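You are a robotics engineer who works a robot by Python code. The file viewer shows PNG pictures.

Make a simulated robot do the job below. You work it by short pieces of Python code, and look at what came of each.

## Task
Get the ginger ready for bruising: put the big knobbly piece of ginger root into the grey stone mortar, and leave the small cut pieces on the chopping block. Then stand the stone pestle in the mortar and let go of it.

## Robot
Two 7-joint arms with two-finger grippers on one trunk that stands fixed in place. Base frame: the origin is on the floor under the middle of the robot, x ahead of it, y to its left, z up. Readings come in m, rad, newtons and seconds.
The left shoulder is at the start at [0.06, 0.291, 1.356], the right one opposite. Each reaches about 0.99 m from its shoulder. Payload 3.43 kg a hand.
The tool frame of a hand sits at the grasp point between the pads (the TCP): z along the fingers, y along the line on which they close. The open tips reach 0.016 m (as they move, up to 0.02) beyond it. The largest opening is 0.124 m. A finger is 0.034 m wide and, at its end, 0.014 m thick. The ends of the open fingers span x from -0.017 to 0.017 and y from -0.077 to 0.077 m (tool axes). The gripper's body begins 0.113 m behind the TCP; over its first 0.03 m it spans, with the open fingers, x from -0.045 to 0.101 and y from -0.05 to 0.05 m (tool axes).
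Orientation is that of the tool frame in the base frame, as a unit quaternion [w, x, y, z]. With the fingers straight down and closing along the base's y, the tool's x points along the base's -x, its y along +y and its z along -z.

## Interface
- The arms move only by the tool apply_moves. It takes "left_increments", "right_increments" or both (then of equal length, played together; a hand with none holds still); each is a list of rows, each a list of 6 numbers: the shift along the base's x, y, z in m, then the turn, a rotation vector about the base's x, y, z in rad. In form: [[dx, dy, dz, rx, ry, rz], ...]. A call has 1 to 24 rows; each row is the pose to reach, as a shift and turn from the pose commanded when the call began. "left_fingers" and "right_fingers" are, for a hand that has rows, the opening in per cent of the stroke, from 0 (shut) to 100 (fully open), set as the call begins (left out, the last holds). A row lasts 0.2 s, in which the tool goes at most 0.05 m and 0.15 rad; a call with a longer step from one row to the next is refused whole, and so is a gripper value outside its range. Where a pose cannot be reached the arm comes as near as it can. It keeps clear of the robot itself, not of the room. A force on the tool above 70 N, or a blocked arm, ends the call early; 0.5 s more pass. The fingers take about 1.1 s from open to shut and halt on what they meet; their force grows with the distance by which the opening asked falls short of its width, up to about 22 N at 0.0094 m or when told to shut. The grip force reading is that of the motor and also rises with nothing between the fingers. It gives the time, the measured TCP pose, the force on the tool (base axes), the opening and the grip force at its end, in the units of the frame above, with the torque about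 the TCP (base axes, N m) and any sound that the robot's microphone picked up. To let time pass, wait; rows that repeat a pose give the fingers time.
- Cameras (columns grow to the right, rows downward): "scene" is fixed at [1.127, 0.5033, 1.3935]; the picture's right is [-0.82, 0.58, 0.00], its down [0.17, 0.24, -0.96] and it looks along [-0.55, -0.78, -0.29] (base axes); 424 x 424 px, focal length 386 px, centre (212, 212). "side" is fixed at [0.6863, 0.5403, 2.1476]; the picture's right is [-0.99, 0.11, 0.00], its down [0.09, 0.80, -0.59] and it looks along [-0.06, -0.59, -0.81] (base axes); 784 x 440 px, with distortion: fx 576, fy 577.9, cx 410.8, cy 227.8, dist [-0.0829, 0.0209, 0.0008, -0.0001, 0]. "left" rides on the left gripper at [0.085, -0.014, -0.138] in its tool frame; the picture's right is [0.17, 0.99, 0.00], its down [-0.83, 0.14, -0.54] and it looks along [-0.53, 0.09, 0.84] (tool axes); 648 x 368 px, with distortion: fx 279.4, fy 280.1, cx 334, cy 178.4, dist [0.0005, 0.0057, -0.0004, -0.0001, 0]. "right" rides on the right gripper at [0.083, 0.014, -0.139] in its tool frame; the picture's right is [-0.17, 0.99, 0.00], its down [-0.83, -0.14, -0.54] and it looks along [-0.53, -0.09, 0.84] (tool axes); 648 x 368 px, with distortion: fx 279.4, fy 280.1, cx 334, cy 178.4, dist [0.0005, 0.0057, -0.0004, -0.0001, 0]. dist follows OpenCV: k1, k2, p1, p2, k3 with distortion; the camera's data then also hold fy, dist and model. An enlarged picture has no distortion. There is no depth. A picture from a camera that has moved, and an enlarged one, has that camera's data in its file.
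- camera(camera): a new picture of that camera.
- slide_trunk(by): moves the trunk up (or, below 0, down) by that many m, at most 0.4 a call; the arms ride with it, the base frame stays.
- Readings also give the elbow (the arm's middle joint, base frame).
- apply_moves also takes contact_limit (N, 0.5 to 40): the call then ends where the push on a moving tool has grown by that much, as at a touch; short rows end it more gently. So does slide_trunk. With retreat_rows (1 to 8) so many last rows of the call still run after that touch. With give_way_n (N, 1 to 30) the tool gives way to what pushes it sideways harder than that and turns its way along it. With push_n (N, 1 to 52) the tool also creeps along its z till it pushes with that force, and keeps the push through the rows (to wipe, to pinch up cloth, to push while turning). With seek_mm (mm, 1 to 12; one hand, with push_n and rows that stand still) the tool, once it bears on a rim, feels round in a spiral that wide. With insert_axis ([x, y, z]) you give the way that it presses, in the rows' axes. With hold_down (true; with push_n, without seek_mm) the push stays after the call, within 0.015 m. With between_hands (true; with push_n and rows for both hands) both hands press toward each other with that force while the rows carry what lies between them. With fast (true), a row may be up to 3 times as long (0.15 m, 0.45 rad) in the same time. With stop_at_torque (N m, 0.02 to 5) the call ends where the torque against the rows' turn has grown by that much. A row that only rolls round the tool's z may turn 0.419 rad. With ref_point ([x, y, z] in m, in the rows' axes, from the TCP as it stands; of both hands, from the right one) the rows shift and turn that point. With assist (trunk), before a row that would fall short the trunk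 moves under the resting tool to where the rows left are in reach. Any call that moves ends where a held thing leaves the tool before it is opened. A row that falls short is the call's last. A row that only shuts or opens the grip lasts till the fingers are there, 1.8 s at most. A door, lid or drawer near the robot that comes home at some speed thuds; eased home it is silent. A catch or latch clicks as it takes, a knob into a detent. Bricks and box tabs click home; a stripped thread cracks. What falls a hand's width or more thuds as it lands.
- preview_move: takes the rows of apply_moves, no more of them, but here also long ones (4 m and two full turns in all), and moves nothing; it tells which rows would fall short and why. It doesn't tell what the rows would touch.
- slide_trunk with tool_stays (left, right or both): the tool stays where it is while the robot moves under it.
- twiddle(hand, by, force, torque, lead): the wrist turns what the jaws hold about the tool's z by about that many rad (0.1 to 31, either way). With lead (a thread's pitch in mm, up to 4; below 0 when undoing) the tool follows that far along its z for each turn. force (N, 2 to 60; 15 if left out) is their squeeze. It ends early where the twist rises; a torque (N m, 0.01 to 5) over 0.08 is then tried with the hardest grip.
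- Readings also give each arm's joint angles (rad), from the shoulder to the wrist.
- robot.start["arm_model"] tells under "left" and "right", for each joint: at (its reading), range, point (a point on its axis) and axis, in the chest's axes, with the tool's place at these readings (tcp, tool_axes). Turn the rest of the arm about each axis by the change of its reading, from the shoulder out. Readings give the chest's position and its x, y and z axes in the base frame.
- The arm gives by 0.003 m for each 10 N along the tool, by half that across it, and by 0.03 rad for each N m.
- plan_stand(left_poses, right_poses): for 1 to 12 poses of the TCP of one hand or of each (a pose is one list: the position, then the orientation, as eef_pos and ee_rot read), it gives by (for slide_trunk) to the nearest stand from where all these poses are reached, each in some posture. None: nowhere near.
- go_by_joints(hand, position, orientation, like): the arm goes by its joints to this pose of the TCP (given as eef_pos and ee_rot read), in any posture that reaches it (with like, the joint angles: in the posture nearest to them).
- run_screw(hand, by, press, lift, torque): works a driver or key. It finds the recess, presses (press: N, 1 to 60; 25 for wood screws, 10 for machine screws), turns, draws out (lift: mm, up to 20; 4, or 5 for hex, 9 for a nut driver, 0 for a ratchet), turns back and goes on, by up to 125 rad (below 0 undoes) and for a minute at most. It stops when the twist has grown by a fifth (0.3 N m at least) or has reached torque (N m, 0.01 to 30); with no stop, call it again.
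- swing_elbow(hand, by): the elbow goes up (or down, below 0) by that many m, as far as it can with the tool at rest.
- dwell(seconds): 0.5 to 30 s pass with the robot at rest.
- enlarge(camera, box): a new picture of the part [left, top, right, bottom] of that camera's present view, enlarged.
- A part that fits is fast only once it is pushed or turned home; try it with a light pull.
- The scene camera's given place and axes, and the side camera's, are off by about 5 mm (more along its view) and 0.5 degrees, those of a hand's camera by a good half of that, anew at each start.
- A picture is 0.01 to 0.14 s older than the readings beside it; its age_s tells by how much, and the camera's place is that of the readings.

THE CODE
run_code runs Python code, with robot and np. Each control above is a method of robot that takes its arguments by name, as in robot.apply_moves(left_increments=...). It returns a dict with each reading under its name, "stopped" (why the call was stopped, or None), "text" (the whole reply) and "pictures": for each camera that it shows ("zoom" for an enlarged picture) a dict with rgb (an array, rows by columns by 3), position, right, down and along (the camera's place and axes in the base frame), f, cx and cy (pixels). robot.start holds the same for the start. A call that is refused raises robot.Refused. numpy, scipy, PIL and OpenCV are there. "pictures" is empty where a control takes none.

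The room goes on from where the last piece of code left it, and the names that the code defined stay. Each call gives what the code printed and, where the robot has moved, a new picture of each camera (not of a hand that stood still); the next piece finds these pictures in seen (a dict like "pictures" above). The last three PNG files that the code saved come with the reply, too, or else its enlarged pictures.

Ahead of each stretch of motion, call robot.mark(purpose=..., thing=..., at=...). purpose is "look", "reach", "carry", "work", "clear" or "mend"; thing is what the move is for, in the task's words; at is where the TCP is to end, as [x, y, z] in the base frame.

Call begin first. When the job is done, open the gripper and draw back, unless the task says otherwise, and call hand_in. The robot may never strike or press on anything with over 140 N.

Request:
begin()

```text
The code runs in /workdir/runs/start0.
time_s: 0.0
left_eef_pos: [0.354, 0.03, 1.3468]
left_ee_rot: [0.0, 0.0, 1.0, 0.0]
left_wrist_force: [-0.1, 0.4, -0.1]
left_torque: [-0.01, -0.01, -0.02]
left_opening: 0.1239
left_gripper_force: 0.1
left_joint angles: [2.78, 0.159, -1.503, 1.892, -1.457, 0.836, -2.899]
left_elbow: [0.3186, 0.3196, 1.6401]
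right_eef_pos: [0.4588, -0.3436, 1.3197]
right_ee_rot: [0.0, 0.001, 1.0, 0.0]
right_wrist_force: [-0.5, -0.4, -0.2]
right_torque: [0.0, -0.02, -0.01]
right_opening: 0.1238
right_gripper_force: 0.0
right_joint angles: [-0.019, 2.506, 0.754, 1.93, -1.311, 0.812, 2.59]
right_elbow: [0.2042, -0.5002, 1.6484]
trunk travel left (down, up): [-0.507, 0.084]
chest position: [0.0413, 0.0001, 1.3636]
chest axes: [[0.9282, -0.0002, -0.372], [0.0002, 1.0, 0.0], [0.372, -0.0001, 0.9282]]
at 0 s; pictures: scene, right, left, side
```

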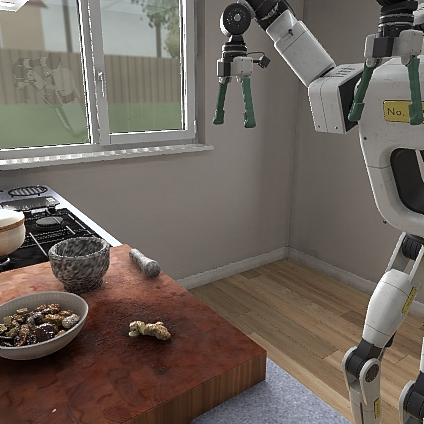

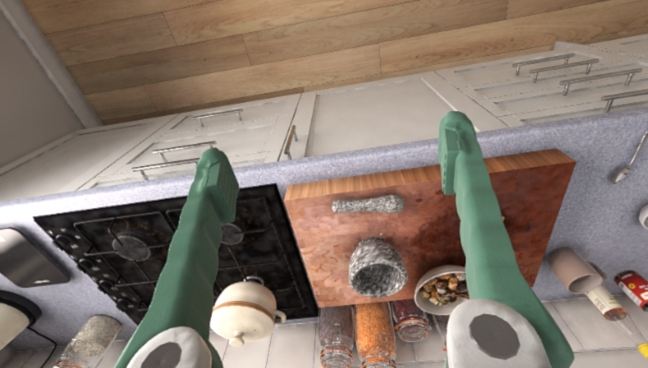

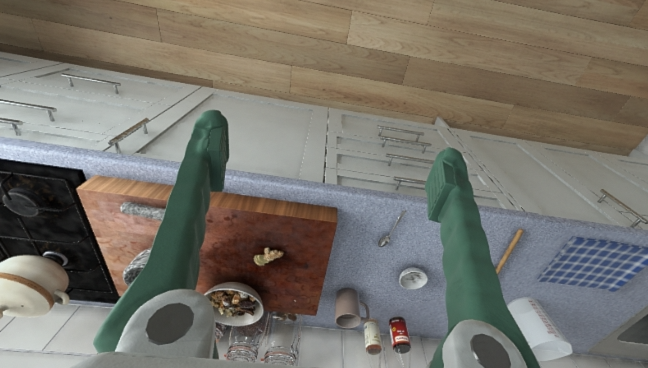

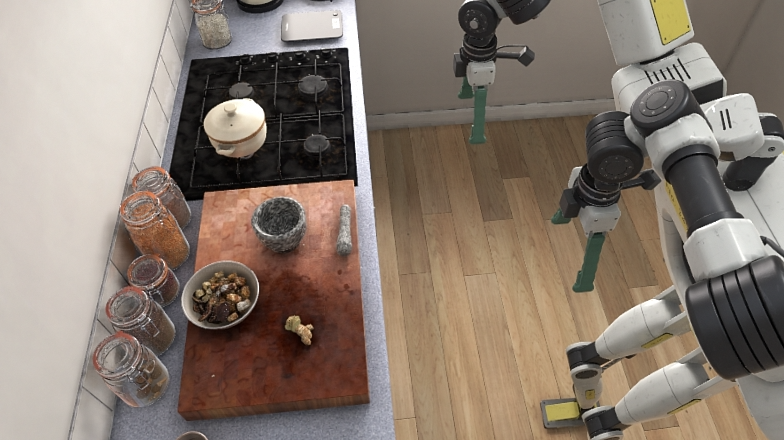

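```python
from PIL import Image
print(robot.start.keys())
for k,v in robot.start['pictures'].items():
    print(k,{a:(b if a!='rgb' else b.shape) for a,b in v.items()})
Z={}
Z['side_g']=robot.enlarge(camera='side',box=[255,290,345,370])['pictures']['zoom']
Z['side_m']=robot.enlarge(camera='side',box=[235,170,375,280])['pictures']['zoom']
Z['side_b']=robot.enlarge(camera='side',box=[160,170,390,430])['pictures']['zoom']
for k,v in Z.items():
    print(k,{a:(b if a!='rgb' else b.shape) for a,b in v.items()})
    Image.fromarray(v['rgb']).save(k+'.png')
print(robot.start['arm_model'])
```

```text
dict_keys(['stopped', 'text', 'time_s', 'left_eef_pos', 'left_ee_rot', 'left_wrist_force', 'left_torque', 'left_opening', 'left_gripper_force', 'left_joint angles', 'left_elbow', 'right_eef_pos', 'right_ee_rot', 'right_wrist_force', 'right_torque', 'right_opening', 'right_gripper_force', 'right_joint angles', 'right_elbow', 'trunk travel left (down, up)', 'chest position', 'chest axes', 'pictures', 'arm_model'])
scene {'position': array([1.127 , 0.5033, 1.3935]), 'right': array([-0.8159,  0.5782,  0.    ]), 'down': array([ 0.1699,  0.2398, -0.9559]), 'along': array([-0.5526, -0.7799, -0.2938]), 'f': 386.4, 'cx': 212.0, 'cy': 212.0, 'age_s': 0.1, 'rgb': (424, 424, 3)}
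right {'position': array([ 0.3741, -0.3298,  1.459 ]), 'right': array([1.662e-01, 9.861e-01, 2.000e-04]), 'down': array([ 0.8303, -0.1401,  0.5393]), 'along': array([ 0.5319, -0.0894, -0.8421]), 'f': 279.4, 'cx': 334.0, 'cy': 178.4, 'fy': 280.1, 'dist': array([ 0.0005,  0.0057, -0.0004, -0.0001,  0.    ]), 'model': 'radial', 'age_s': 0.017, 'rgb': (368, 648, 3)}
left {'position': array([0.2681, 0.016 , 1.4849]), 'right': array([-1.644e-01,  9.864e-01,  5.000e-04]), 'down': array([0.8304, 0.1382, 0.5396]), 'along': array([ 0.5322,  0.089 , -0.8419]), 'f': 279.4, 'cx': 334.0, 'cy': 178.4, 'fy': 280.1, 'dist': array([ 0.0005,  0.0057, -0.0004, -0.0001,  0.    ]), 'model': 'radial', 'age_s': 0.041, 'rgb': (368, 648, 3)}
side {'position': array([0.6863, 0.5403, 2.1476]), 'right': array([-0.9941,  0.1087,  0.    ]), 'down': array([ 0.0876,  0.8007, -0.5926]), 'along': array([-0.0644, -0.5891, -0.8055]), 'f': 576.0, 'cx': 410.8, 'cy': 227.8, 'fy': 577.9, 'dist': array([-0.0829,  0.0209,  0.0008, -0.0001,  0.    ]), 'model': 'radial', 'age_s': 0.063, 'rgb': (440, 784, 3)}
side_g {'position': array([0.6863, 0.5403, 2.1476]), 'right': array([-0.9941,  0.1087,  0.    ]), 'down': array([ 0.0876,  0.8007, -0.5926]), 'along': array([-0.0644, -0.5891, -0.8055]), 'f': 3151.1, 'cx': 1002.8, 'cy': -340.0, 'age_s': 0.063, 'rgb': (443, 784, 3)}
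side_m {'position': array([0.6863, 0.5403, 2.1476]), 'right': array([-0.9941,  0.1087,  0.    ]), 'down': array([ 0.0876,  0.8007, -0.5926]), 'along': array([-0.0644, -0.5891, -0.8055]), 'f': 2310.1, 'cx': 819.2, 'cy': 233.0, 'age_s': 0.063, 'rgb': (443, 784, 3)}
side_b {'position': array([0.6863, 0.5403, 2.1476]), 'right': array([-0.9941,  0.1087,  0.    ]), 'down': array([ 0.0876,  0.8007, -0.5926]), 'along': array([-0.0644, -0.5891, -0.8055]), 'f': 963.7, 'cx': 624.3, 'cy': 98.1, 'age_s': 0.063, 'rgb': (443, 784, 3)}
{'left': {'at': [2.78118, 0.15848, -1.5022, 1.89141, -1.45805, 0.83636, -2.89969], 'range': [[-1.15192, 2.96706], [-0.40143, 2.56563], [-2.56563, 2.56563], [0.03491, 2.51327], [-1.46608, 1.46608], [-2.00713, 2.00713], [-3.00197, 3.00197]], 'point': [[0.02, 0.216, 0.0], [0.02, 0.291, 0.0], [0.0602, 0.3092, 0.1067], [0.1537, 0.3201, 0.3611], [0.1319, 0.0442, 0.3556], [0.2056, 0.0299, 0.3272], [0.226, 0.0299, 0.2762]], 'axis': [[0.0, -1.0, 0.0], [-0.9357, 0.0, 0.3527], [-0.3483, -0.1579, -0.924], [0.9373, -0.0677, -0.3418], [-0.3278, 0.1607, -0.931], [0.2226, 0.9708, 0.0891], [-0.3719, 0.0001, 0.9283]], 'slides': [False, False, False, False, False, False, False], 'tcp': [0.2967, 0.0299, 0.0998], 'tool_axes': [[-0.9283, 0.0003, -0.3719], [0.0003, 1.0, 0.0], [0.3719, -0.0001, -0.9283]]}, 'right': {'at': [-0.01885, 2.50717, 0.75346, 1.93016, -1.31039, 0.81228, 2.58955], 'range': [[-1.15192, 2.96706], [-0.40143, 2.56563], [-2.56563, 2.56563], [0.03491, 2.51327], [-1.46608, 1.46608], [-2.00713, 2.00713], [-3.00197, 3.00197]], 'point': [[0.02, -0.2161, 0.0], [0.02, -0.291, 0.0], [0.0218, -0.3594, 0.093], [0.0495, -0.5014, 0.3224], [0.2465, -0.3138, 0.374], [0.313, -0.3444, 0.3412], [0.3335, -0.3444, 0.2902]], 'axis': [[0.0, -1.0, 0.0], [-0.9998, 0.0, 0.0189], [0.0152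, -0.5928, 0.8052], [-0.6759, 0.5874, 0.4451], [0.2733, -0.3612, 0.8916], [0.4873, 0.8511, 0.1954], [0.3721, 0.0, -0.9282]], 'slides': [False, False, False, False, False, False, False], 'tcp': [0.4042, -0.3444, 0.1138], 'tool_axes': [[-0.9282, 0.0007, -0.3721], [0.0006, 1.0, 0.0003], [0.3721, 0.0, -0.9282]]}}
at 0 s; pictures: side_g.png, side_m.png, side_b.png
```

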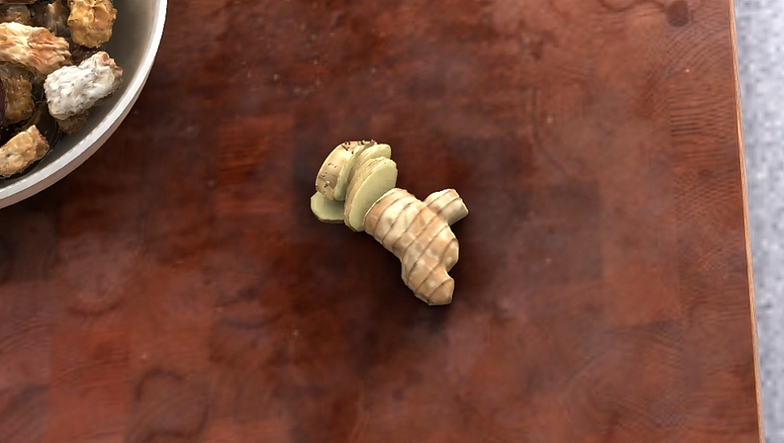

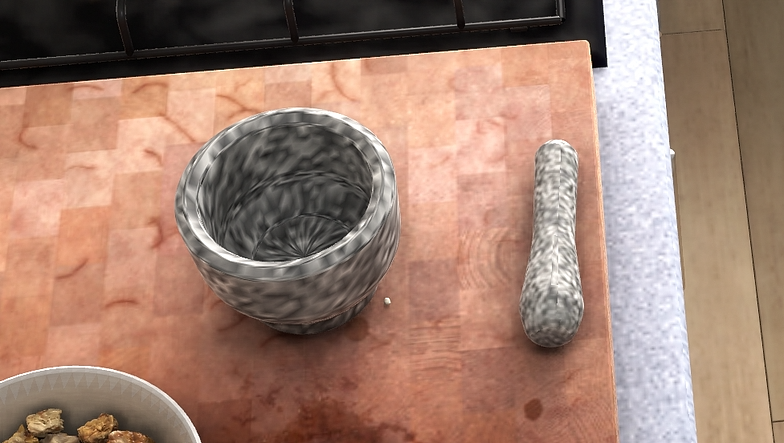

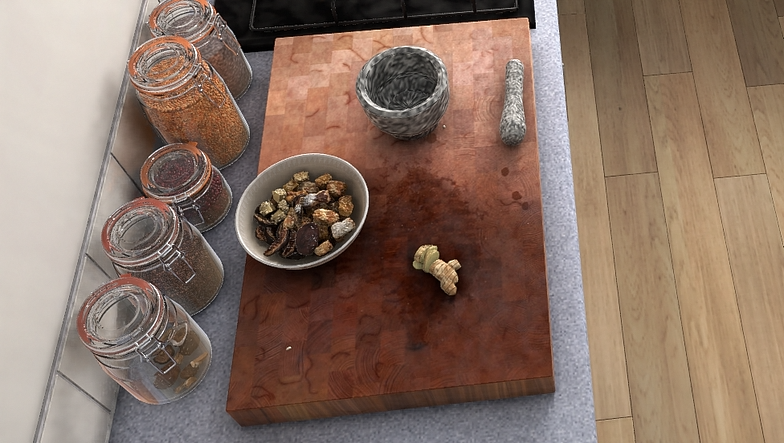

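```python
Z['scene_g']=robot.enlarge(camera='scene',box=[115,295,185,365])['pictures']['zoom']
Z['scene_m']=robot.enlarge(camera='scene',box=[40,225,120,305])['pictures']['zoom']
Z['scene_p']=robot.enlarge(camera='scene',box=[110,228,180,298])['pictures']['zoom']
for k in ['scene_g','scene_m','scene_p']:
    v=Z[k]
    print(k,{a:(b if a!='rgb' else b.shape) for a,b in v.items()})
    Image.fromarray(v['rgb']).resize((848,848),Image.LANCZOS).save(k+'.png')
```

```text
scene_g {'position': array([1.127 , 0.5033, 1.3935]), 'right': array([-0.8159,  0.5782,  0.    ]), 'down': array([ 0.1699,  0.2398, -0.9559]), 'along': array([-0.5526, -0.7799, -0.2938]), 'f': 2340.2, 'cx': 587.5, 'cy': -502.7, 'age_s': 0.1, 'rgb': (424, 424, 3)}
scene_m {'position': array([1.127 , 0.5033, 1.3935]), 'right': array([-0.8159,  0.5782,  0.    ]), 'down': array([ 0.1699,  0.2398, -0.9559]), 'along': array([-0.5526, -0.7799, -0.2938]), 'f': 2047.7, 'cx': 911.6, 'cy': -68.9, 'age_s': 0.1, 'rgb': (424, 424, 3)}
scene_p {'position': array([1.127 , 0.5033, 1.3935]), 'right': array([-0.8159,  0.5782,  0.    ]), 'down': array([ 0.1699,  0.2398, -0.9559]), 'along': array([-0.5526, -0.7799, -0.2938]), 'f': 2340.2, 'cx': 617.8, 'cy': -96.9, 'age_s': 0.1, 'rgb': (424, 424, 3)}
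at 0 s; pictures: scene_g.png, scene_m.png, scene_p.png
```

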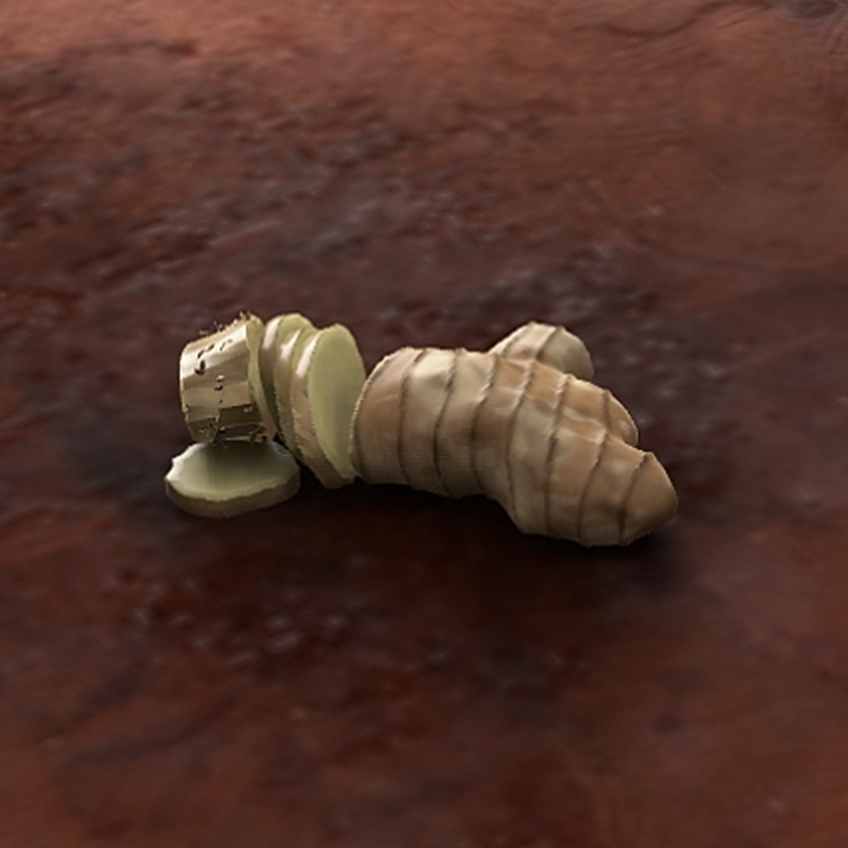

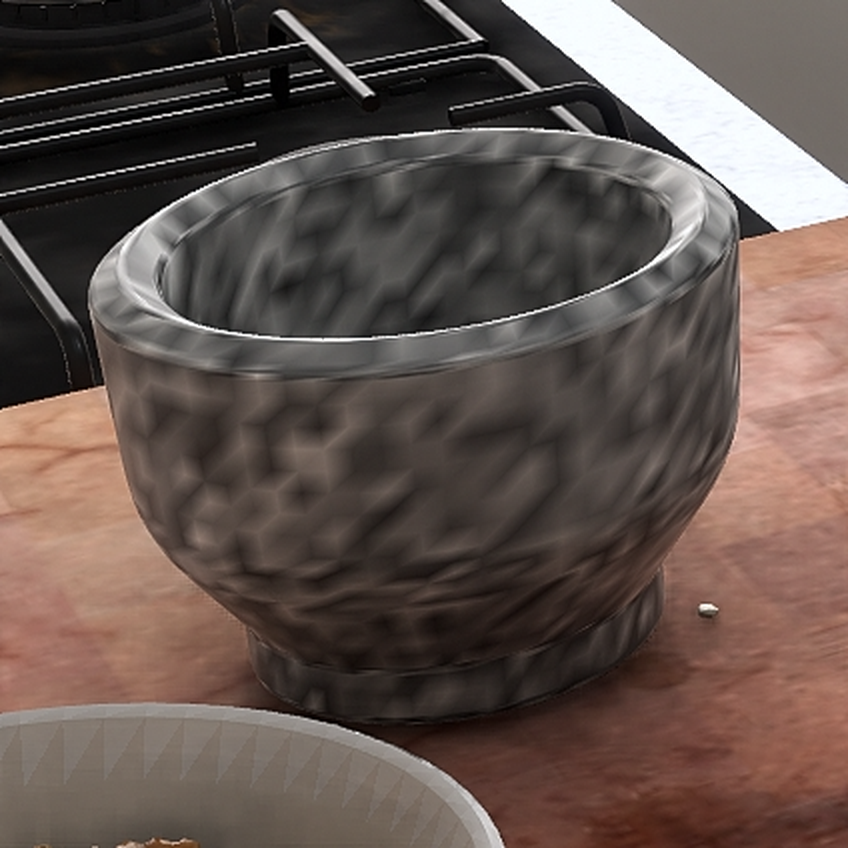

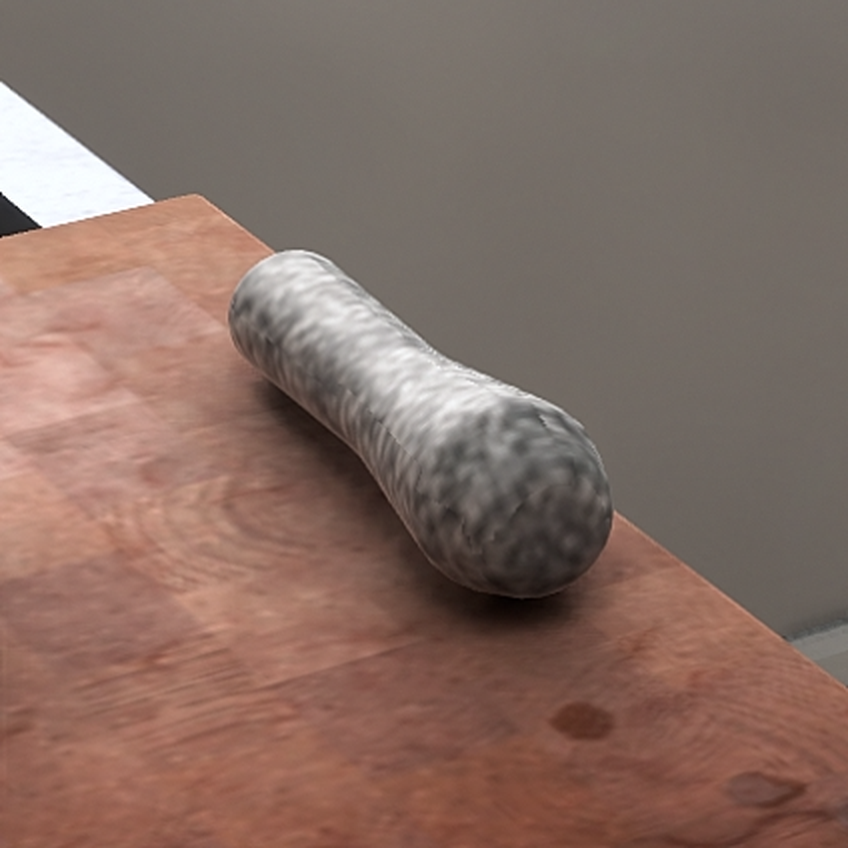

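```python
Z['left_g']=robot.enlarge(camera='left',box=[214,226,322,287])['pictures']['zoom']
Z['right_m']=robot.enlarge(camera='right',box=[310,230,440,304])['pictures']['zoom']
Z['right_p']=robot.enlarge(camera='right',box=[314,175,422,236])['pictures']['zoom']
for k in ['left_g','right_m','right_p']:
    v=Z[k]
    print(k,{a:(b if a!='rgb' else b.shape) for a,b in v.items()})
    Image.fromarray(v['rgb']).save(k+'.png')
```

```text
left_g {'position': array([0.2681, 0.016 , 1.4849]), 'right': array([-1.644e-01,  9.864e-01,  5.000e-04]), 'down': array([0.8304, 0.1382, 0.5396]), 'along': array([ 0.5322,  0.089 , -0.8419]), 'f': 1676.7, 'cx': 719.7, 'cy': -281.6, 'age_s': 0.041, 'rgb': (372, 648, 3)}
right_m {'position': array([ 0.3741, -0.3298,  1.459 ]), 'right': array([1.662e-01, 9.861e-01, 2.000e-04]), 'down': array([ 0.8303, -0.1401,  0.5393]), 'along': array([ 0.5319, -0.0894, -0.8421]), 'f': 1392.5, 'cx': 119.6, 'cy': -254.4, 'age_s': 0.017, 'rgb': (372, 648, 3)}
right_p {'position': array([ 0.3741, -0.3298,  1.459 ]), 'right': array([1.662e-01, 9.861e-01, 2.000e-04]), 'down': array([ 0.8303, -0.1401,  0.5393]), 'along': array([ 0.5319, -0.0894, -0.8421]), 'f': 1676.7, 'cx': 119.9, 'cy': 23.7, 'age_s': 0.017, 'rgb': (372, 648, 3)}
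at 0 s; pictures: left_g.png, right_m.png, right_p.png
```

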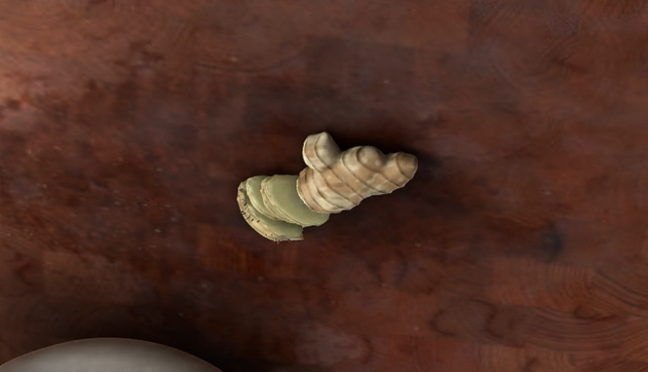

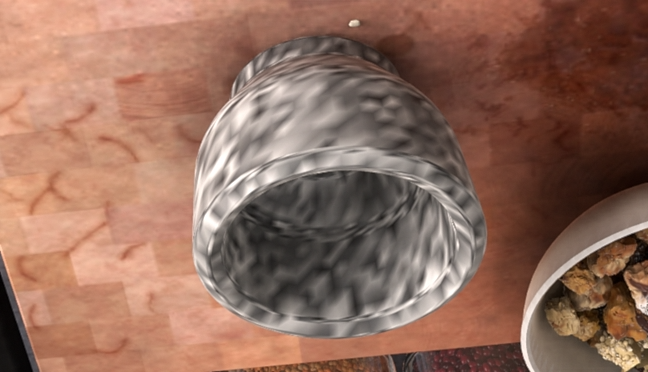

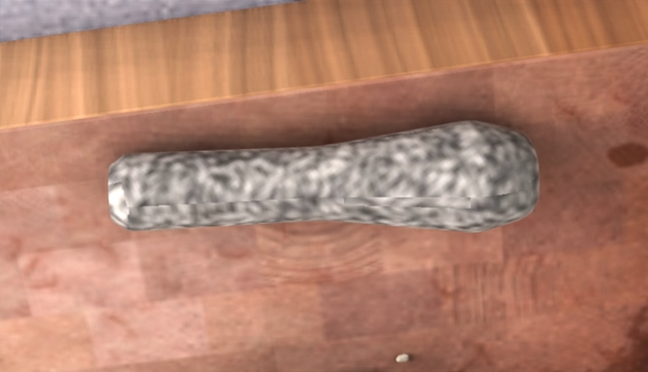

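```python
import cv2
from scipy.spatial.transform import Rotation as R
np.set_printoptions(precision=4,suppress=True,linewidth=160)
S=robot.start['pictures']
def ray(p,u,v):
    f=p['f'];fy=p.get('fy',f)
    if 'dist' in p and p['dist'] is not None:
        K=np.array([[f,0,p['cx']],[0,fy,p['cy']],[0,0,1]])
        x,y=cv2.undistortPoints(np.array([[[u,v]]],float),K,np.array(p['dist'],float))[0,0]
    else:
        x=(u-p['cx'])/f;y=(v-p['cy'])/fy
    d=np.array(p['along'])+x*np.array(p['right'])+y*np.array(p['down'])
    return np.array(p['position']),d/np.linalg.norm(d)
def proj(p,X):
    X=np.atleast_2d(X)-np.array(p['position'])
    c=np.stack([X@p['right'],X@p['down'],X@p['along']],1)
    f=p['f'];fy=p.get('fy',f)
    K=np.array([[f,0,p['cx']],[0,fy,p['cy']],[0,0,1]])
    return cv2.projectPoints(c,np.zeros(3),np.zeros(3),K,np.array(p.get('dist',np.zeros(5)),float))[0][:,0]
def tri(obs):
    A=np.zeros((3,3));b=np.zeros(3);rs=[]
    for p,u,v in obs:
        o,d=ray(p,u,v);M=np.eye(3)-np.outer(d,d);A+=M;b+=M@o;rs.append((o,M))
    X=np.linalg.solve(A,b)
    return X,np.array([np.linalg.norm(M@(X-o)) for o,M in rs])
def onz(p,u,v,z):
    o,d=ray(p,u,v);return o+d*(z-o[2])/d[2]
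print('crumb',tri([(Z['side_m'],387,301),(Z['scene_m'],354,304.5),(Z['right_m'],354,23),(Z['right_p'],402,358)]))
print('spot',tri([(Z['side_m'],533,408),(Z['scene_p'],291,360.5),(Z['right_p'],629,154)]))
print('corner',tri([(Z['side_m'],588,41),(Z['scene_p'],99.5,97.5),(S['right'],284,200),(S['left'],77,189)]))
print('corner2',tri([(Z['side_b'],553,376),(S['scene'],266,351),(S['right'],576,162),(S['left'],337,222)]))
print('g tip',tri([(Z['side_g'],440,300),(Z['scene_g'],336,248),(Z['left_g'],414,161)]))
print('g knob',tri([(Z['side_g'],458,200),(Z['scene_g'],280,172),(Z['left_g'],317,139)]))
print('g cut top',tri([(Z['side_g'],386,194),(Z['scene_g'],198,176),(Z['left_g'],300,190)]))
```

```text
crumb (array([ 0.8594, -0.2977,  0.9707]), array([0.0044, 0.0031, 0.0023, 0.0022]))
spot (array([ 0.773 , -0.2087,  0.9712]), array([0.0038, 0.0019, 0.0036]))
corner (array([ 0.7241, -0.4996,  0.967 ]), array([0.0056, 0.0049, 0.0018, 0.0051]))
corner2 (array([0.7245, 0.0986, 0.9689]), array([0.0034, 0.0026, 0.0028, 0.0055]))
g tip (array([ 0.8458, -0.0247,  0.9749]), array([0.0063, 0.0045, 0.0054]))
g knob (array([ 0.8395, -0.0682,  0.9748]), array([0.0051, 0.0044, 0.0059]))
g cut top (array([ 0.8666, -0.0722,  0.9807]), array([0.0066, 0.0052, 0.0059]))
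at 0 s; pictures: none, as the robot has not moved
```

```python
from scipy.optimize import least_squares
import copy
# small bundle adjustment of the camera errors
pts={
'crumb':[('side_m',387,301),('scene_m',354,304.5),('right_m',354,23),('right_p',402,358)],
'spot':[('side_m',533,408),('scene_p',291,360.5),('right_p',629,154)],
'corner':[('side_m',588,41),('scene_p',99.5,97.5)],
'c2':[('side_b',553,376),('scene',266,351),('right',576,162),('left',337,222)],
'gtip':[('side_g',440,300),('scene_g',336,248),('left_g',414,161)],
'gknob':[('side_g',458,200),('scene_g',280,172),('left_g',317,139)],
}
ALL={**Z,**S}
cams=['side','scene','left','right']
def corr(p,d):
    q=dict(p);r=R.from_rotvec(d[3:])
    q['position']=np.array(p['position'])+d[:3]
    for k in ['right','down','along']:q[k]=r.apply(np.array(p[k]))
    return q
X0=np.concatenate([tri([(ALL[k],u,v) for k,u,v in o])[0] for o in pts.values()])
def res(x):
    D=x[:24].reshape(4,6);X=x[24:].reshape(-1,3);r=[]
    for i,c in enumerate(cams):
        s=1 if i<2 else .55
        r+=list(D[i,:3]/(0.004*s))+list(D[i,3:]/(0.006*s))
    for j,(n,o) in enumerate(pts.items()):
        for k,u,v in o:
            p=corr(ALL[k],D[cams.index(k.split('_')[0])])
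            sg=(1.0 if n[0]!='g' else 6.)
            r+=list((proj(p,X[j])[0]-[u,v])/sg)
    zs=X[:4,2]-[0.001,0,0,0];r+=list((zs-zs.mean())/0.001)
    return np.array(r)
sol=least_squares(res,np.r_[np.zeros(24),X0],x_scale=0.001)
D=sol.x[:24].reshape(4,6);print(D,sol.cost);print(dict(zip(pts,sol.x[24:].reshape(-1,3))))
C={k:corr(p,D[cams.index(k.split('_')[0])]) for k,p in ALL.items()}
def fitcircle(obs,x0):
    def f(x):
        return [np.linalg.norm(onz(C[k],u,v,x[2])[:2]-x[:2])-x[3] for k,u,v in obs]
    s=least_squares(f,x0);return s.x,np.abs(s.fun).max()
inner=[('side_m',197,200),('side_m',290,124),('side_m',372,180),('side_m',280,262),('side_m',222,245),('side_m',345,236),
('scene_m',82,143),('scene_m',336,105),('scene_m',160,168.5),('scene_m',250,158.5),('scene_m',250,80),('right_m',222,252),('right_m',456,240),('right_m',335,171),('right_m',340,319)]
print('inner',fitcircle(inner,[.9,-.32,1.06,.05]))
outer=[('side_m',176,205),('side_m',295,108),('side_m',396,180),('side_m',280,280),('scene_m',45,152),('scene_m',369,107),('scene_m',150,188),('scene_m',260,175),('right_m',193,250),('right_m',486,230),('right_m',335,337),('right_m',340,147)]
print('outer',fitcircle(outer,[.9,-.32,1.06,.06]))
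foot=[('scene_m',200,362),('scene_m',130,337),('scene_m',331,307),('scene_m',280,348),('side_m',310,335),('side_m',360,316),('right_m',320,36),('right_m',250,60),('right_m',385,57)]
print('foot',fitcircle(foot,[.9,-.32,.97,.04]))
for z in [0.98,0.985,0.99,0.995,1.0]:print(z,onz(C['side_m'],303,254,z))
print('thin end',tri([(C['side_m'],556,158),(C['scene_p'],143,156),(C['right_p'],135,191)]))
print('thick',tri([(C['side_m'],552,312),(C['scene_p'],256,246),(C['right_p'],478,176)]))
for k,u,v in [('right_p',108,192),('right_p',540,176),('right_p',135,153),('right_p',135,230),('right_p',320,146),('right_p',320,222),('right_p',475,121),('right_p',478,231),('side_m',556,140),('side_m',551,348)]:
    print(k,u,v,onz(C[k],u,v,0.985))
```

```text
[[-0.0016  0.0008 -0.0004  0.      0.0026 -0.0058]
 [-0.0005  0.0008 -0.0002  0.0032  0.0022 -0.002 ]
 [ 0.001   0.      0.0012 -0.0002 -0.0026  0.0001]
 [-0.0003 -0.0005 -0.001  -0.0014  0.0012  0.0011]] 3.996659782338011
{'crumb': array([ 0.8544, -0.2981,  0.97  ]), 'spot': array([ 0.7676, -0.2092,  0.9694]), 'corner': array([ 0.719 , -0.4974,  0.9691]), 'c2': array([0.7213, 0.0989, 0.9692]), 'gtip': array([ 0.8417, -0.0229,  0.9774]), 'gknob': array([ 0.8355, -0.0666,  0.9771])}
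inner (array([ 0.9006, -0.3206,  1.06  ,  0.0506]), np.float64(0.0031919033702125857))
outer (array([ 0.9009, -0.3208,  1.0588,  0.0645]), np.float64(0.0011909207841267894))
foot (array([ 0.9011, -0.32  ,  0.9703,  0.0424]), np.float64(0.0016826537276889153))
0.98 [ 0.9047 -0.3321  0.98  ]
0.985 [ 0.9037 -0.3284  0.985 ]
0.99 [ 0.9028 -0.3247  0.99  ]
0.995 [ 0.9019 -0.3209  0.995 ]
1.0 [ 0.9009 -0.3172  1.    ]
thin end (array([ 0.7446, -0.3879,  0.9834]), array([0.0003, 0.0008, 0.0007]))
thick (array([ 0.7523, -0.2658,  0.9894]), array([0.0012, 0.0007, 0.0007]))
right_p 108 192 [ 0.7416 -0.3968  0.985 ]
right_p 540 176 [ 0.7597 -0.2442  0.985 ]
right_p 135 153 [ 0.726  -0.3845  0.985 ]
right_p 135 230 [ 0.7605 -0.3901  0.985 ]
right_p 320 146 [ 0.7336 -0.3199  0.985 ]
right_p 320 222 [ 0.7678 -0.3234  0.985 ]
right_p 475 121 [ 0.7317 -0.2657  0.985 ]
right_p 478 231 [ 0.7814 -0.2672  0.985 ]
side_m 556 140 [ 0.7436 -0.4013  0.985 ]
side_m 551 348 [ 0.7542 -0.2412  0.985 ]
at 0 s; pictures: none, as the robot has not moved
```

```python
def ortho(p,c,z,half=0.06,n=600,grid=0.01):
    # picture: up=+x, left=+y
    a=np.linspace(half,-half,n);XX,YY=np.meshgrid(c[0]+a,c[1]+a,indexing='ij')
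    uv=proj(p,np.stack([XX.ravel(),YY.ravel(),np.full(n*n,z)],1)).reshape(n,n,2).astype(np.float32)
    im=cv2.remap(np.ascontiguousarray(p['rgb']),uv[...,0],uv[...,1],cv2.INTER_CUBIC)
    o=im.copy()
    for g in np.arange(np.ceil((c[0]-half)/grid),np.floor((c[0]+half)/grid)+1)*grid:
        r=int(round((c[0]+half-g)/(2*half)*(n-1)));cv2.line(o,(0,r),(n,r),(0,255,255),1);cv2.putText(im,'%.2f'%g,(0,r),0,.4,(255,255,255));cv2.putText(o,'%.2f'%g,(0,r),0,.4,(255,255,255))
    for g in np.arange(np.ceil((c[1]-half)/grid),np.floor((c[1]+half)/grid)+1)*grid:
        r=int(round((c[1]+half-g)/(2*half)*(n-1)));cv2.line(o,(r,0),(r,n),(0,255,255),1);cv2.putText(im,'%.2f'%g,(r,12),0,.4,(255,255,255));cv2.putText(o,'%.2f'%g,(r,12),0,.4,(255,255,255))
    return cv2.addWeighted(im,.75,o,.25,0)
Image.fromarray(np.hstack([ortho(C[k],[0.855,-0.06],0.980) for k in ['side_g','left_g']])).save('o.png')
def Q(r):
    x,y,z,w=r.as_quat();return [w,x,y,z]
def RQ(q):return R.from_quat([q[1],q[2],q[3],q[0]])
R0=RQ([0,0,1,0])
def rz(a):return R.from_euler('z',a,degrees=True)
def ry(a):return R.from_euler('y',a,degrees=True)
def rx(a):return R.from_euler('x',a,degrees=True)
for name,p,r in [('g-60',[.85,-.05,.985],rz(-60)*R0),('g120',[.85,-.05,.985],rz(120)*R0),('m',[.9,-.32,1.12],rz(90)*R0),('m0',[.9,-.32,1.12],R0),('p',[.746,-.36,.99],rx(40)*rz(90)*R0)]:
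    for h in ['left','right']:
        o=robot.plan_stand(**{h+'_poses':[list(p)+Q(r)]});print(name,h,o['text'])
```

```text
g-60 left by: None
g-60 right by: None
g120 left by: None
g120 right by: None
m left by: None
m right by: None
m0 left by: None
m0 right by: None
p left by: None
p right by: -0.3
at 0 s; pictures: scene, side, o.png
```

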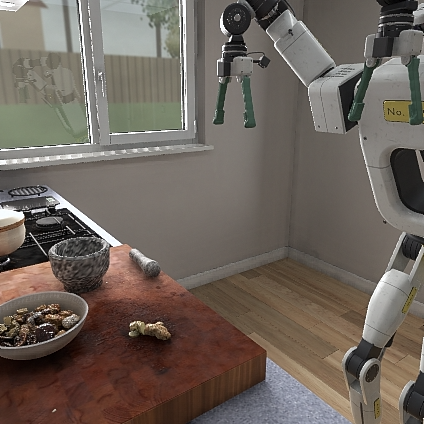

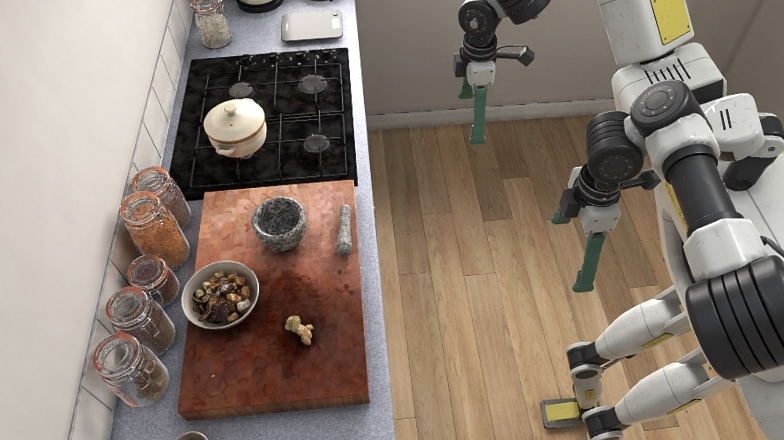

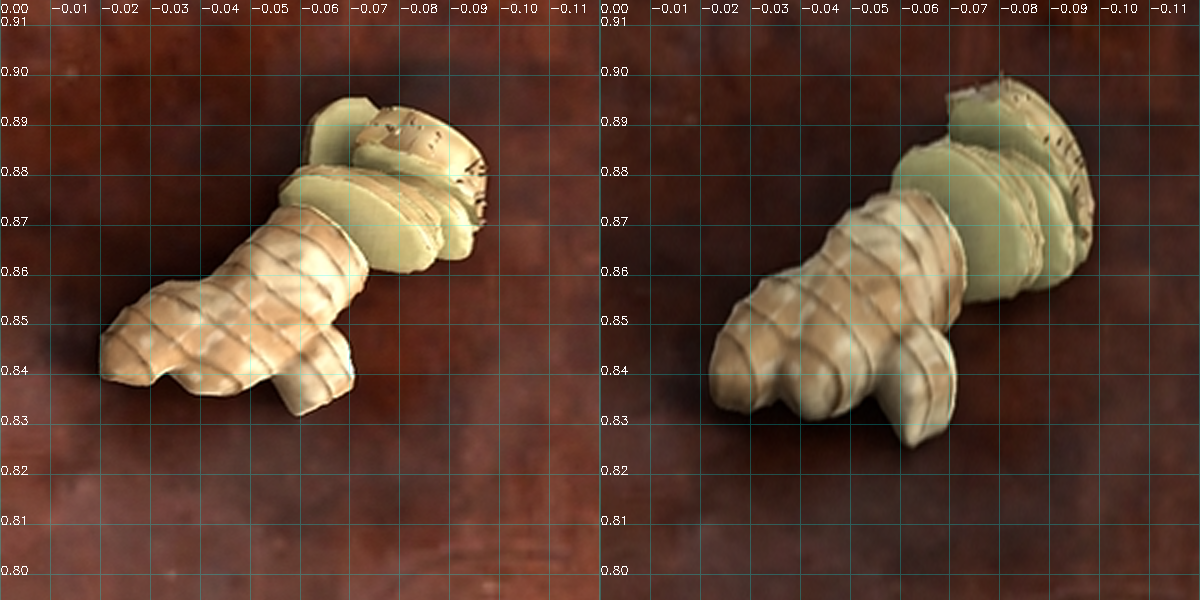

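```python
import time
def ori(az,tilt,roll=0):
    # tool z leans by tilt toward azimuth az; roll=0: camera under the hand; roll=180: camera on top
    return rz(az)*ry(-tilt)*R0*rz(roll)
t=time.time()
for h,azs in [('right',[-60,-45,-30,-15,0,15,30]),('left',[-60,-45,-30])]:
  for az in azs:
    row=[]
    for tilt in [20,30,40,50,60]:
        row.append([robot.plan_stand(**{h+'_poses':[[.845,-.047,.985]+Q(ori(az,tilt,ro))]})['by'] for ro in (0,180)])
    print(h,az,row)
print(time.time()-t)
a=robot.enlarge(camera='side',box=[540,200,620,300])['pictures']['zoom'];Z['side_f']=a
b=robot.enlarge(camera='scene',box=[200,60,275,135])['pictures']['zoom'];Z['scene_f']=b
c=robot.enlarge(camera='scene',box=[170,0,310,140])['pictures']['zoom']
```

```text
right -60 [[None, None], [None, None], [None, None], [None, None], [None, None]]
right -45 [[None, None], [None, None], [None, None], [None, None], [None, None]]
right -30 [[None, None], [None, None], [-0.2, -0.2], [-0.3, -0.3], [-0.4, -0.4]]
right -15 [[None, None], [-0.2, -0.2], [-0.3, -0.3], [-0.3, -0.3], [-0.3, -0.3]]
right 0 [[None, None], [-0.2, -0.3], [-0.3, -0.3], [-0.3, -0.3], [-0.2, -0.2]]
right 15 [[-0.2, -0.3], [-0.2, -0.3], [-0.2, -0.3], [-0.2, -0.2], [-0.2, -0.2]]
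right 30 [[-0.2, -0.2], [-0.3, -0.3], [-0.3, -0.3], [-0.3, -0.3], [-0.2, -0.2]]
left -60 [[None, None], [None, None], [-0.3, -0.3], [-0.3, -0.3], [-0.4, -0.4]]
left -45 [[None, None], [-0.2, None], [-0.3, -0.3], [-0.3, -0.3], [-0.4, -0.4]]
left -30 [[None, None], [None, None], [-0.3, -0.3], [-0.4, -0.3], [-0.3, -0.3]]
11.129989624023438
at 0 s; pictures: scene, side, 122_zoom.png, 123_zoom.png, 124_zoom.png
```

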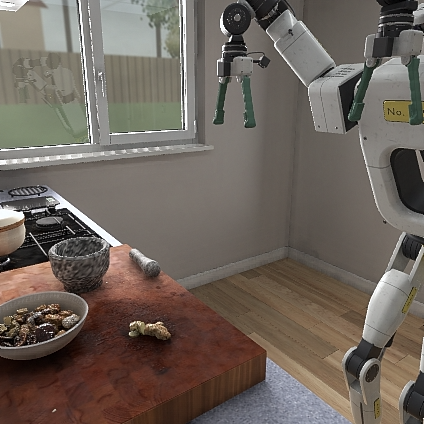

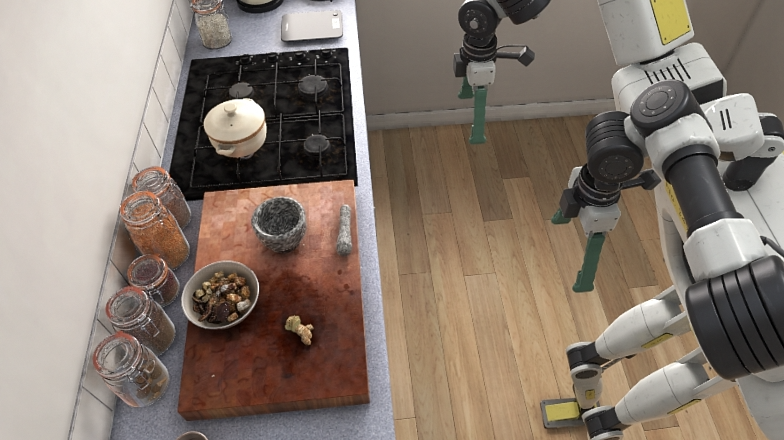

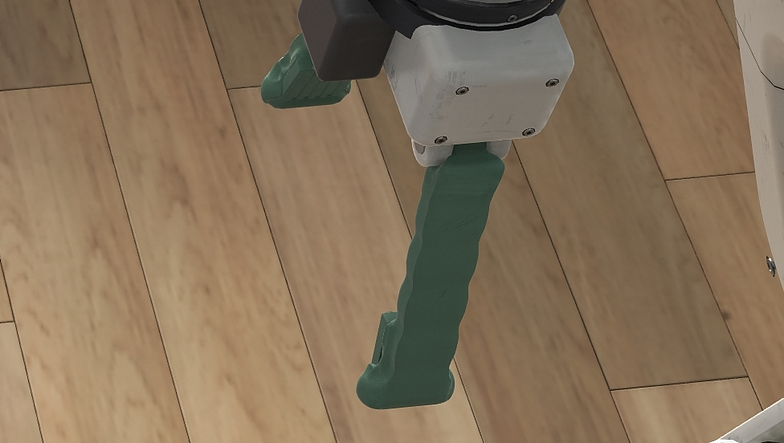

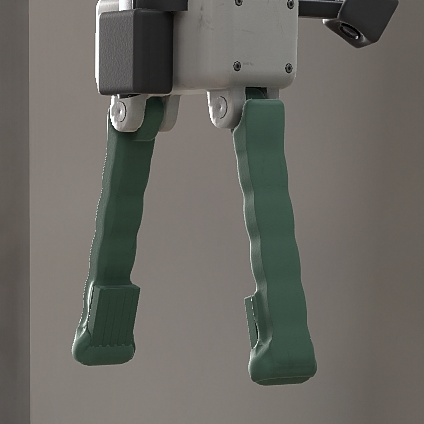

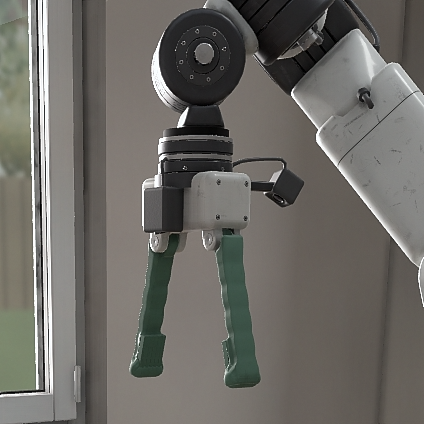

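```python
def ps(*poses,h='right'):
    return robot.plan_stand(**{h+'_poses':[list(p)+Q(r) for p,r in poses]})['by']
for az in [-30,-33,-36,-39,-42,-45]:
    print('g',az,[ps(([.843,-.046,.99],ori(az,t,180))) for t in [35,40,45,50,55,60,65]])
for az in [-15,0,15]:
    print('m',az,[ps(([.90,-.32,1.03],ori(az,t,180))) for t in [15,20,25,30,35,40]])
print('left m',[ps(([.89,-.31,1.09],ori(-38,t,180)),h='left') for t in [50,60,70,80]])
for b in [0,10,20,30]:
    print('p',b,[ps(([.747,-.345,.99],ry(-t)*rx(b)*rz(87)*R0)) for t in [0,5,10]])
for t in [40,50,60,70,80,90]:
    print('pf',t,ps(([.95,-.32,1.10],ori(0,t,180)),([.93,-.32,1.19],ori(0,t,180))))
st=robot.start
def inc(p,r,st=None):
    st=st or last
    return list(np.array(p)-np.array(st['right_eef_pos']))+list((r*RQ(st['right_ee_rot']).inv()).as_rotvec())
for az in [-36,-45]:
    print(robot.preview_move(right_increments=[inc([.843,-.046,.99],ori(az,50,180),st)])['text'])
```

```text
g -30 [-0.2, -0.2, -0.3, -0.3, -0.3, -0.4, -0.4]
g -33 [None, -0.2, -0.2, -0.3, -0.3, -0.3, -0.4]
g -36 [None, -0.2, -0.2, -0.3, -0.3, -0.3, -0.3]
g -39 [None, None, -0.2, -0.2, -0.3, -0.3, -0.3]
g -42 [None, None, None, None, -0.2, -0.3, -0.3]
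g -45 [None, None, None, None, None, None, None]
m -15 [None, None, -0.3, -0.2, -0.2, -0.2]
m 0 [None, None, -0.2, -0.2, -0.2, -0.2]
m 15 [None, None, None, -0.2, -0.2, -0.2]
left m [None, None, None, None]
p 0 [-0.2, -0.2, -0.2]
p 10 [-0.2, -0.2, -0.2]
p 20 [-0.2, -0.2, -0.2]
p 30 [-0.3, -0.3, -0.3]
pf 40 None
pf 50 -0.1
pf 60 -0.2
pf 70 -0.2
pf 80 -0.3
pf 90 -0.3
right hand would fall short: row 1 (row 1: joint 2, 5 at its end (1 is at the shoulder); short by 0.541 m and 2.374 rad; the last pose is in reach with the trunk moved by -0.05 m; with assist the robot looks for a place from which the rows are in reach)
right hand would fall short: row 1 (row 1: joint 2, 5 at its end (1 is at the shoulder); short by 0.542 m and 2.251 rad; no clear posture reaches the last pose from here; it does with the tool turned by [0.244, -0.244, 0.401] rad about the base axes; with assist the robot looks for a place from which the rows are in reach)
at 0 s; pictures: scene, side
```

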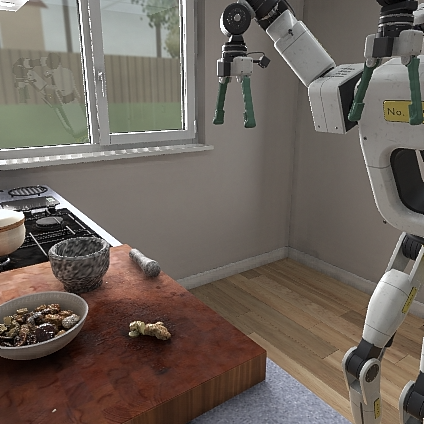

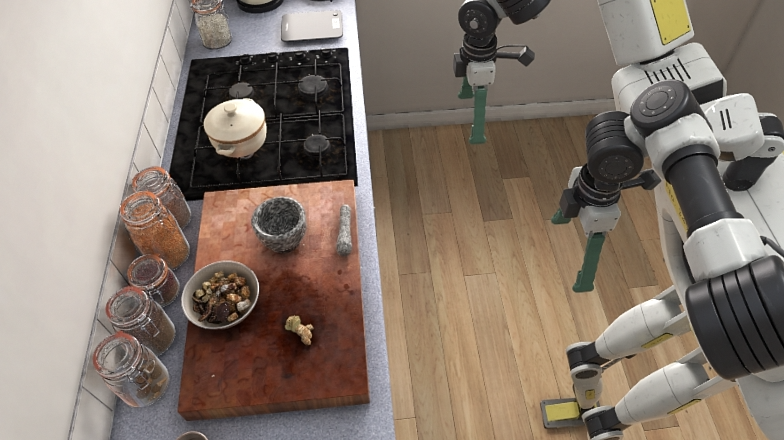

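```python
AM=robot.start['arm_model']['right']
q0=np.array(AM['at']);PT=np.array(AM['point']);AX=np.array(AM['axis']);AX/=np.linalg.norm(AX,axis=1)[:,None];RG=np.array(AM['range'])
TA=np.array(AM['tool_axes']).T
def fk(q,st):
    Rm=np.eye(3);t=np.zeros(3);P=[]
    for i in range(7):
        P.append(Rm@PT[i]+t)
        Ri=R.from_rotvec(AX[i]*(q[i]-q0[i])).as_matrix()
        t=t+Rm@(PT[i]-Ri@PT[i]);Rm=Rm@Ri
    Cx=np.array(st['chest axes']).T;c=np.array(st['chest position'])
    return c+Cx@(Rm@np.array(AM['tcp'])+t),R.from_matrix(Cx@Rm@TA),c+np.array(P)@Cx.T
p,r,P=fk(q0,st);print(p,Q(r));print(P)
for q4 in [0.035,0.2,0.4,0.6,0.8,1.0]:
    q=q0.copy();q[3]=q4;P=fk(q,st)[2];print(q4,np.linalg.norm(P[5]-P[1]))
for az,t in [(-33,40),(-36,40),(-39,40),(-36,45),(-39,45),(-42,50),(-42,55),(-36,50)]:
    w=np.array([.843,-.046,.99])-ori(az,t,180).apply([0,0,.245]);print(az,t,w,np.linalg.norm(w-[0.06,-.291,1.156]))
sil={'side_g':[(364,222),(370,207),(383,195),(396,188),(410,193),(423,201),(432,193),(453,189),(462,200),(468,213),(450,225),(458,243),(458,260),(447,272),(454,282),(451,303),(432,305),(415,294),(403,278),(401,260),(385,248),(365,231)],
'scene_g':[(u/2,v/2) for u,v in [(352,440),(358,400),(375,365),(405,347),(450,349),(490,351),(510,333),(533,321),(565,328),(588,350),(593,380),(615,395),(635,420),(638,448),(655,453),(675,485),(676,515),(660,530),(625,546),(585,546),(525,534),(505,510),(485,495),(450,497),(410,486),(365,483),(353,468)]],
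'left_g':[(297,185),(300,172),(307,166),(303,152),(307,137),(325,131),(333,139),(341,151),(355,146),(373,146),(386,154),(402,152),(416,156),(417,168),(408,183),(392,192),(364,198),(355,207),(335,213),(315,212),(302,200)]}
g=np.mgrid[.82:.89:.001,-.085:-.005:.001,.969:1.0:.001].reshape(3,-1).T
ok=np.ones(len(g),bool)
for k,s in sil.items():
    m=np.zeros(C[k]['rgb'].shape[:2],np.uint8);cv2.fillPoly(m,[np.round(s).astype(np.int32)],1)
    uv=np.round(proj(C[k],g)).astype(int);ok&=m[uv[:,1].clip(0,m.shape[0]-1),uv[:,0].clip(0,m.shape[1]-1)]>0
H=g[ok];print(len(H),H.mean(0),H.min(0),H.max(0))
for az in [-30,-36,-39,-45]:
    a=rz(az).apply([1,0,0]);b=rz(az).apply([0,1,0]);s=H@b
    print(az,'w',s.max()-s.min(),H[s<s.min()+.0012].mean(0),H[s>s.max()-.0012].mean(0),(H[s<s.min()+.0012].mean(0)-H.mean(0))@a,(H[s>s.max()-.0012].mean(0)-H.mean(0))@a)
im=np.zeros((600,600,3),np.uint8)
for x,y,z in H[np.argsort(H[:,2])]:
    r_=int((.915-x)*5000);c_=int((0-y)*5000);im[r_-2:r_+3,c_-2:c_+3]=int((z-.965)*8000)
Image.fromarray(im).save('hull.png')
```

```text
[ 0.4587 -0.3444  1.3189] [np.float64(4.641545971392221e-05), np.float64(0.0004478481318981955), np.float64(0.9999998984692512), np.float64(1.8415843148641196e-05)]
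[[ 0.0598 -0.216   1.3562]
 [ 0.0598 -0.2909  1.3562]
 [ 0.0961 -0.3593  1.4418]
 [ 0.2071 -0.5013  1.6444]
 [ 0.4092 -0.3138  1.619 ]
 [ 0.4587 -0.3444  1.5639]
 [ 0.4587 -0.3444  1.5089]]
0.035 0.6858179119936945
0.2 0.6878494642272664
0.4 0.6842242585480286
0.6 0.6739678481771777
0.8 0.6571923922640676
1.0 0.6340826144590597
-33 40 [0.7109 0.0398 1.1777] 0.7304665548953593
-36 40 [0.7156 0.0466 1.1777] 0.7377153594302603
-39 40 [0.7206 0.0531 1.1777] 0.7451772002855487
-36 45 [0.7028 0.0558 1.1632] 0.7304739214232145
-39 45 [0.7084 0.063  1.1632] 0.7387587323552952
-42 50 [0.7035 0.0796 1.1475] 0.7426506095197086
-42 55 [0.6939 0.0883 1.1305] 0.7391099286531504
-36 50 [0.6912 0.0643 1.1475] 0.7243540143033425
23300 [ 0.8524 -0.0513  0.9789] [ 0.833 -0.074  0.969] [ 0.874 -0.022  0.998]
-30 w 0.04683716857408421 [ 0.838  -0.0702  0.9754] [ 0.8497 -0.0245  0.9773] -0.0030584533601812963 -0.015760607963707155
-36 w 0.0454437752733422 [ 0.8378 -0.07    0.9756] [ 0.8511 -0.0253  0.9779] -0.0008513321208223133 -0.016303796679432776
-39 w 0.0445591997017184 [ 0.8371 -0.0694  0.976 ] [ 0.8519 -0.0259  0.978 ] -0.0005022217250622639 -0.016388705802925424
-45 w 0.04242640687119281 [ 0.8368 -0.069   0.976 ] [ 0.8533 -0.0272  0.9784] 0.0014370815868802974 -0.01641866979825858
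Traceback (most recent call last):
  File "code9", line 32, in <module>
    r_=int((.915-x)*5000);c_=int((0-y)*5000);im[r_-2:r_+3,c_-2:c_+3]=int((z-.965)*8000)
                                             ~~^^^^^^^^^^^^^^^^^^^^^
OverflowError: Python integer 256 out of bounds for uint8
at 0 s; pictures: none, as the robot has not moved
```

```python
print(ps(([.843,-.046,.99],ori(-36,45,180)),([.90,-.32,1.04],ori(0,30,180)),([.89,-.32,1.11],ori(0,35,180)),([.747,-.345,.99],rx(15)*rz(87)*R0),([.95,-.32,1.10],ori(0,60,180)),([.93,-.32,1.19],ori(0,65,180))))
robot.mark(purpose='reach',thing='big knobbly piece of ginger root',at=[0.459,-0.344,1.12])
last=robot.slide_trunk(by=-0.2);print(last['text'])
```

```text
-0.2
time_s: 3.0
left_eef_pos: [0.3635, 0.0296, 1.1366]
left_ee_rot: [-0.026, 0.0, 1.0, 0.0]
left_wrist_force: [-0.2, 1.0, 0.0]
left_torque: [0.01, -0.01, -0.01]
left_opening: 0.1239
left_gripper_force: 0.2
left_joint angles: [2.96, 0.162, -1.419, 1.96, -1.464, 0.855, -2.8]
left_elbow: [0.3716, 0.3209, 1.4298]
right_eef_pos: [0.4571, -0.3435, 1.1202]
right_ee_rot: [0.001, 0.001, 1.0, -0.002]
right_wrist_force: [-0.5, 0.3, -0.1]
right_torque: [-0.01, 0.04, -0.06]
right_opening: 0.1238
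right_gripper_force: 0.1
right_joint angles: [0.358, 2.496, 0.665, 2.08, -1.204, 0.848, 2.693]
right_elbow: [0.2085, -0.5053, 1.4582]
trunk travel left (down, up): [-0.307, 0.284]
chest position: [0.084, 0.0005, 1.1679]
chest axes: [[0.8164, -0.0001, -0.5774], [0.0, 1.0, -0.0001], [0.5774, 0.0001, 0.8164]]
the left hand was carried 0.01 m aside
at 3 s; pictures: scene, right, left, side
```

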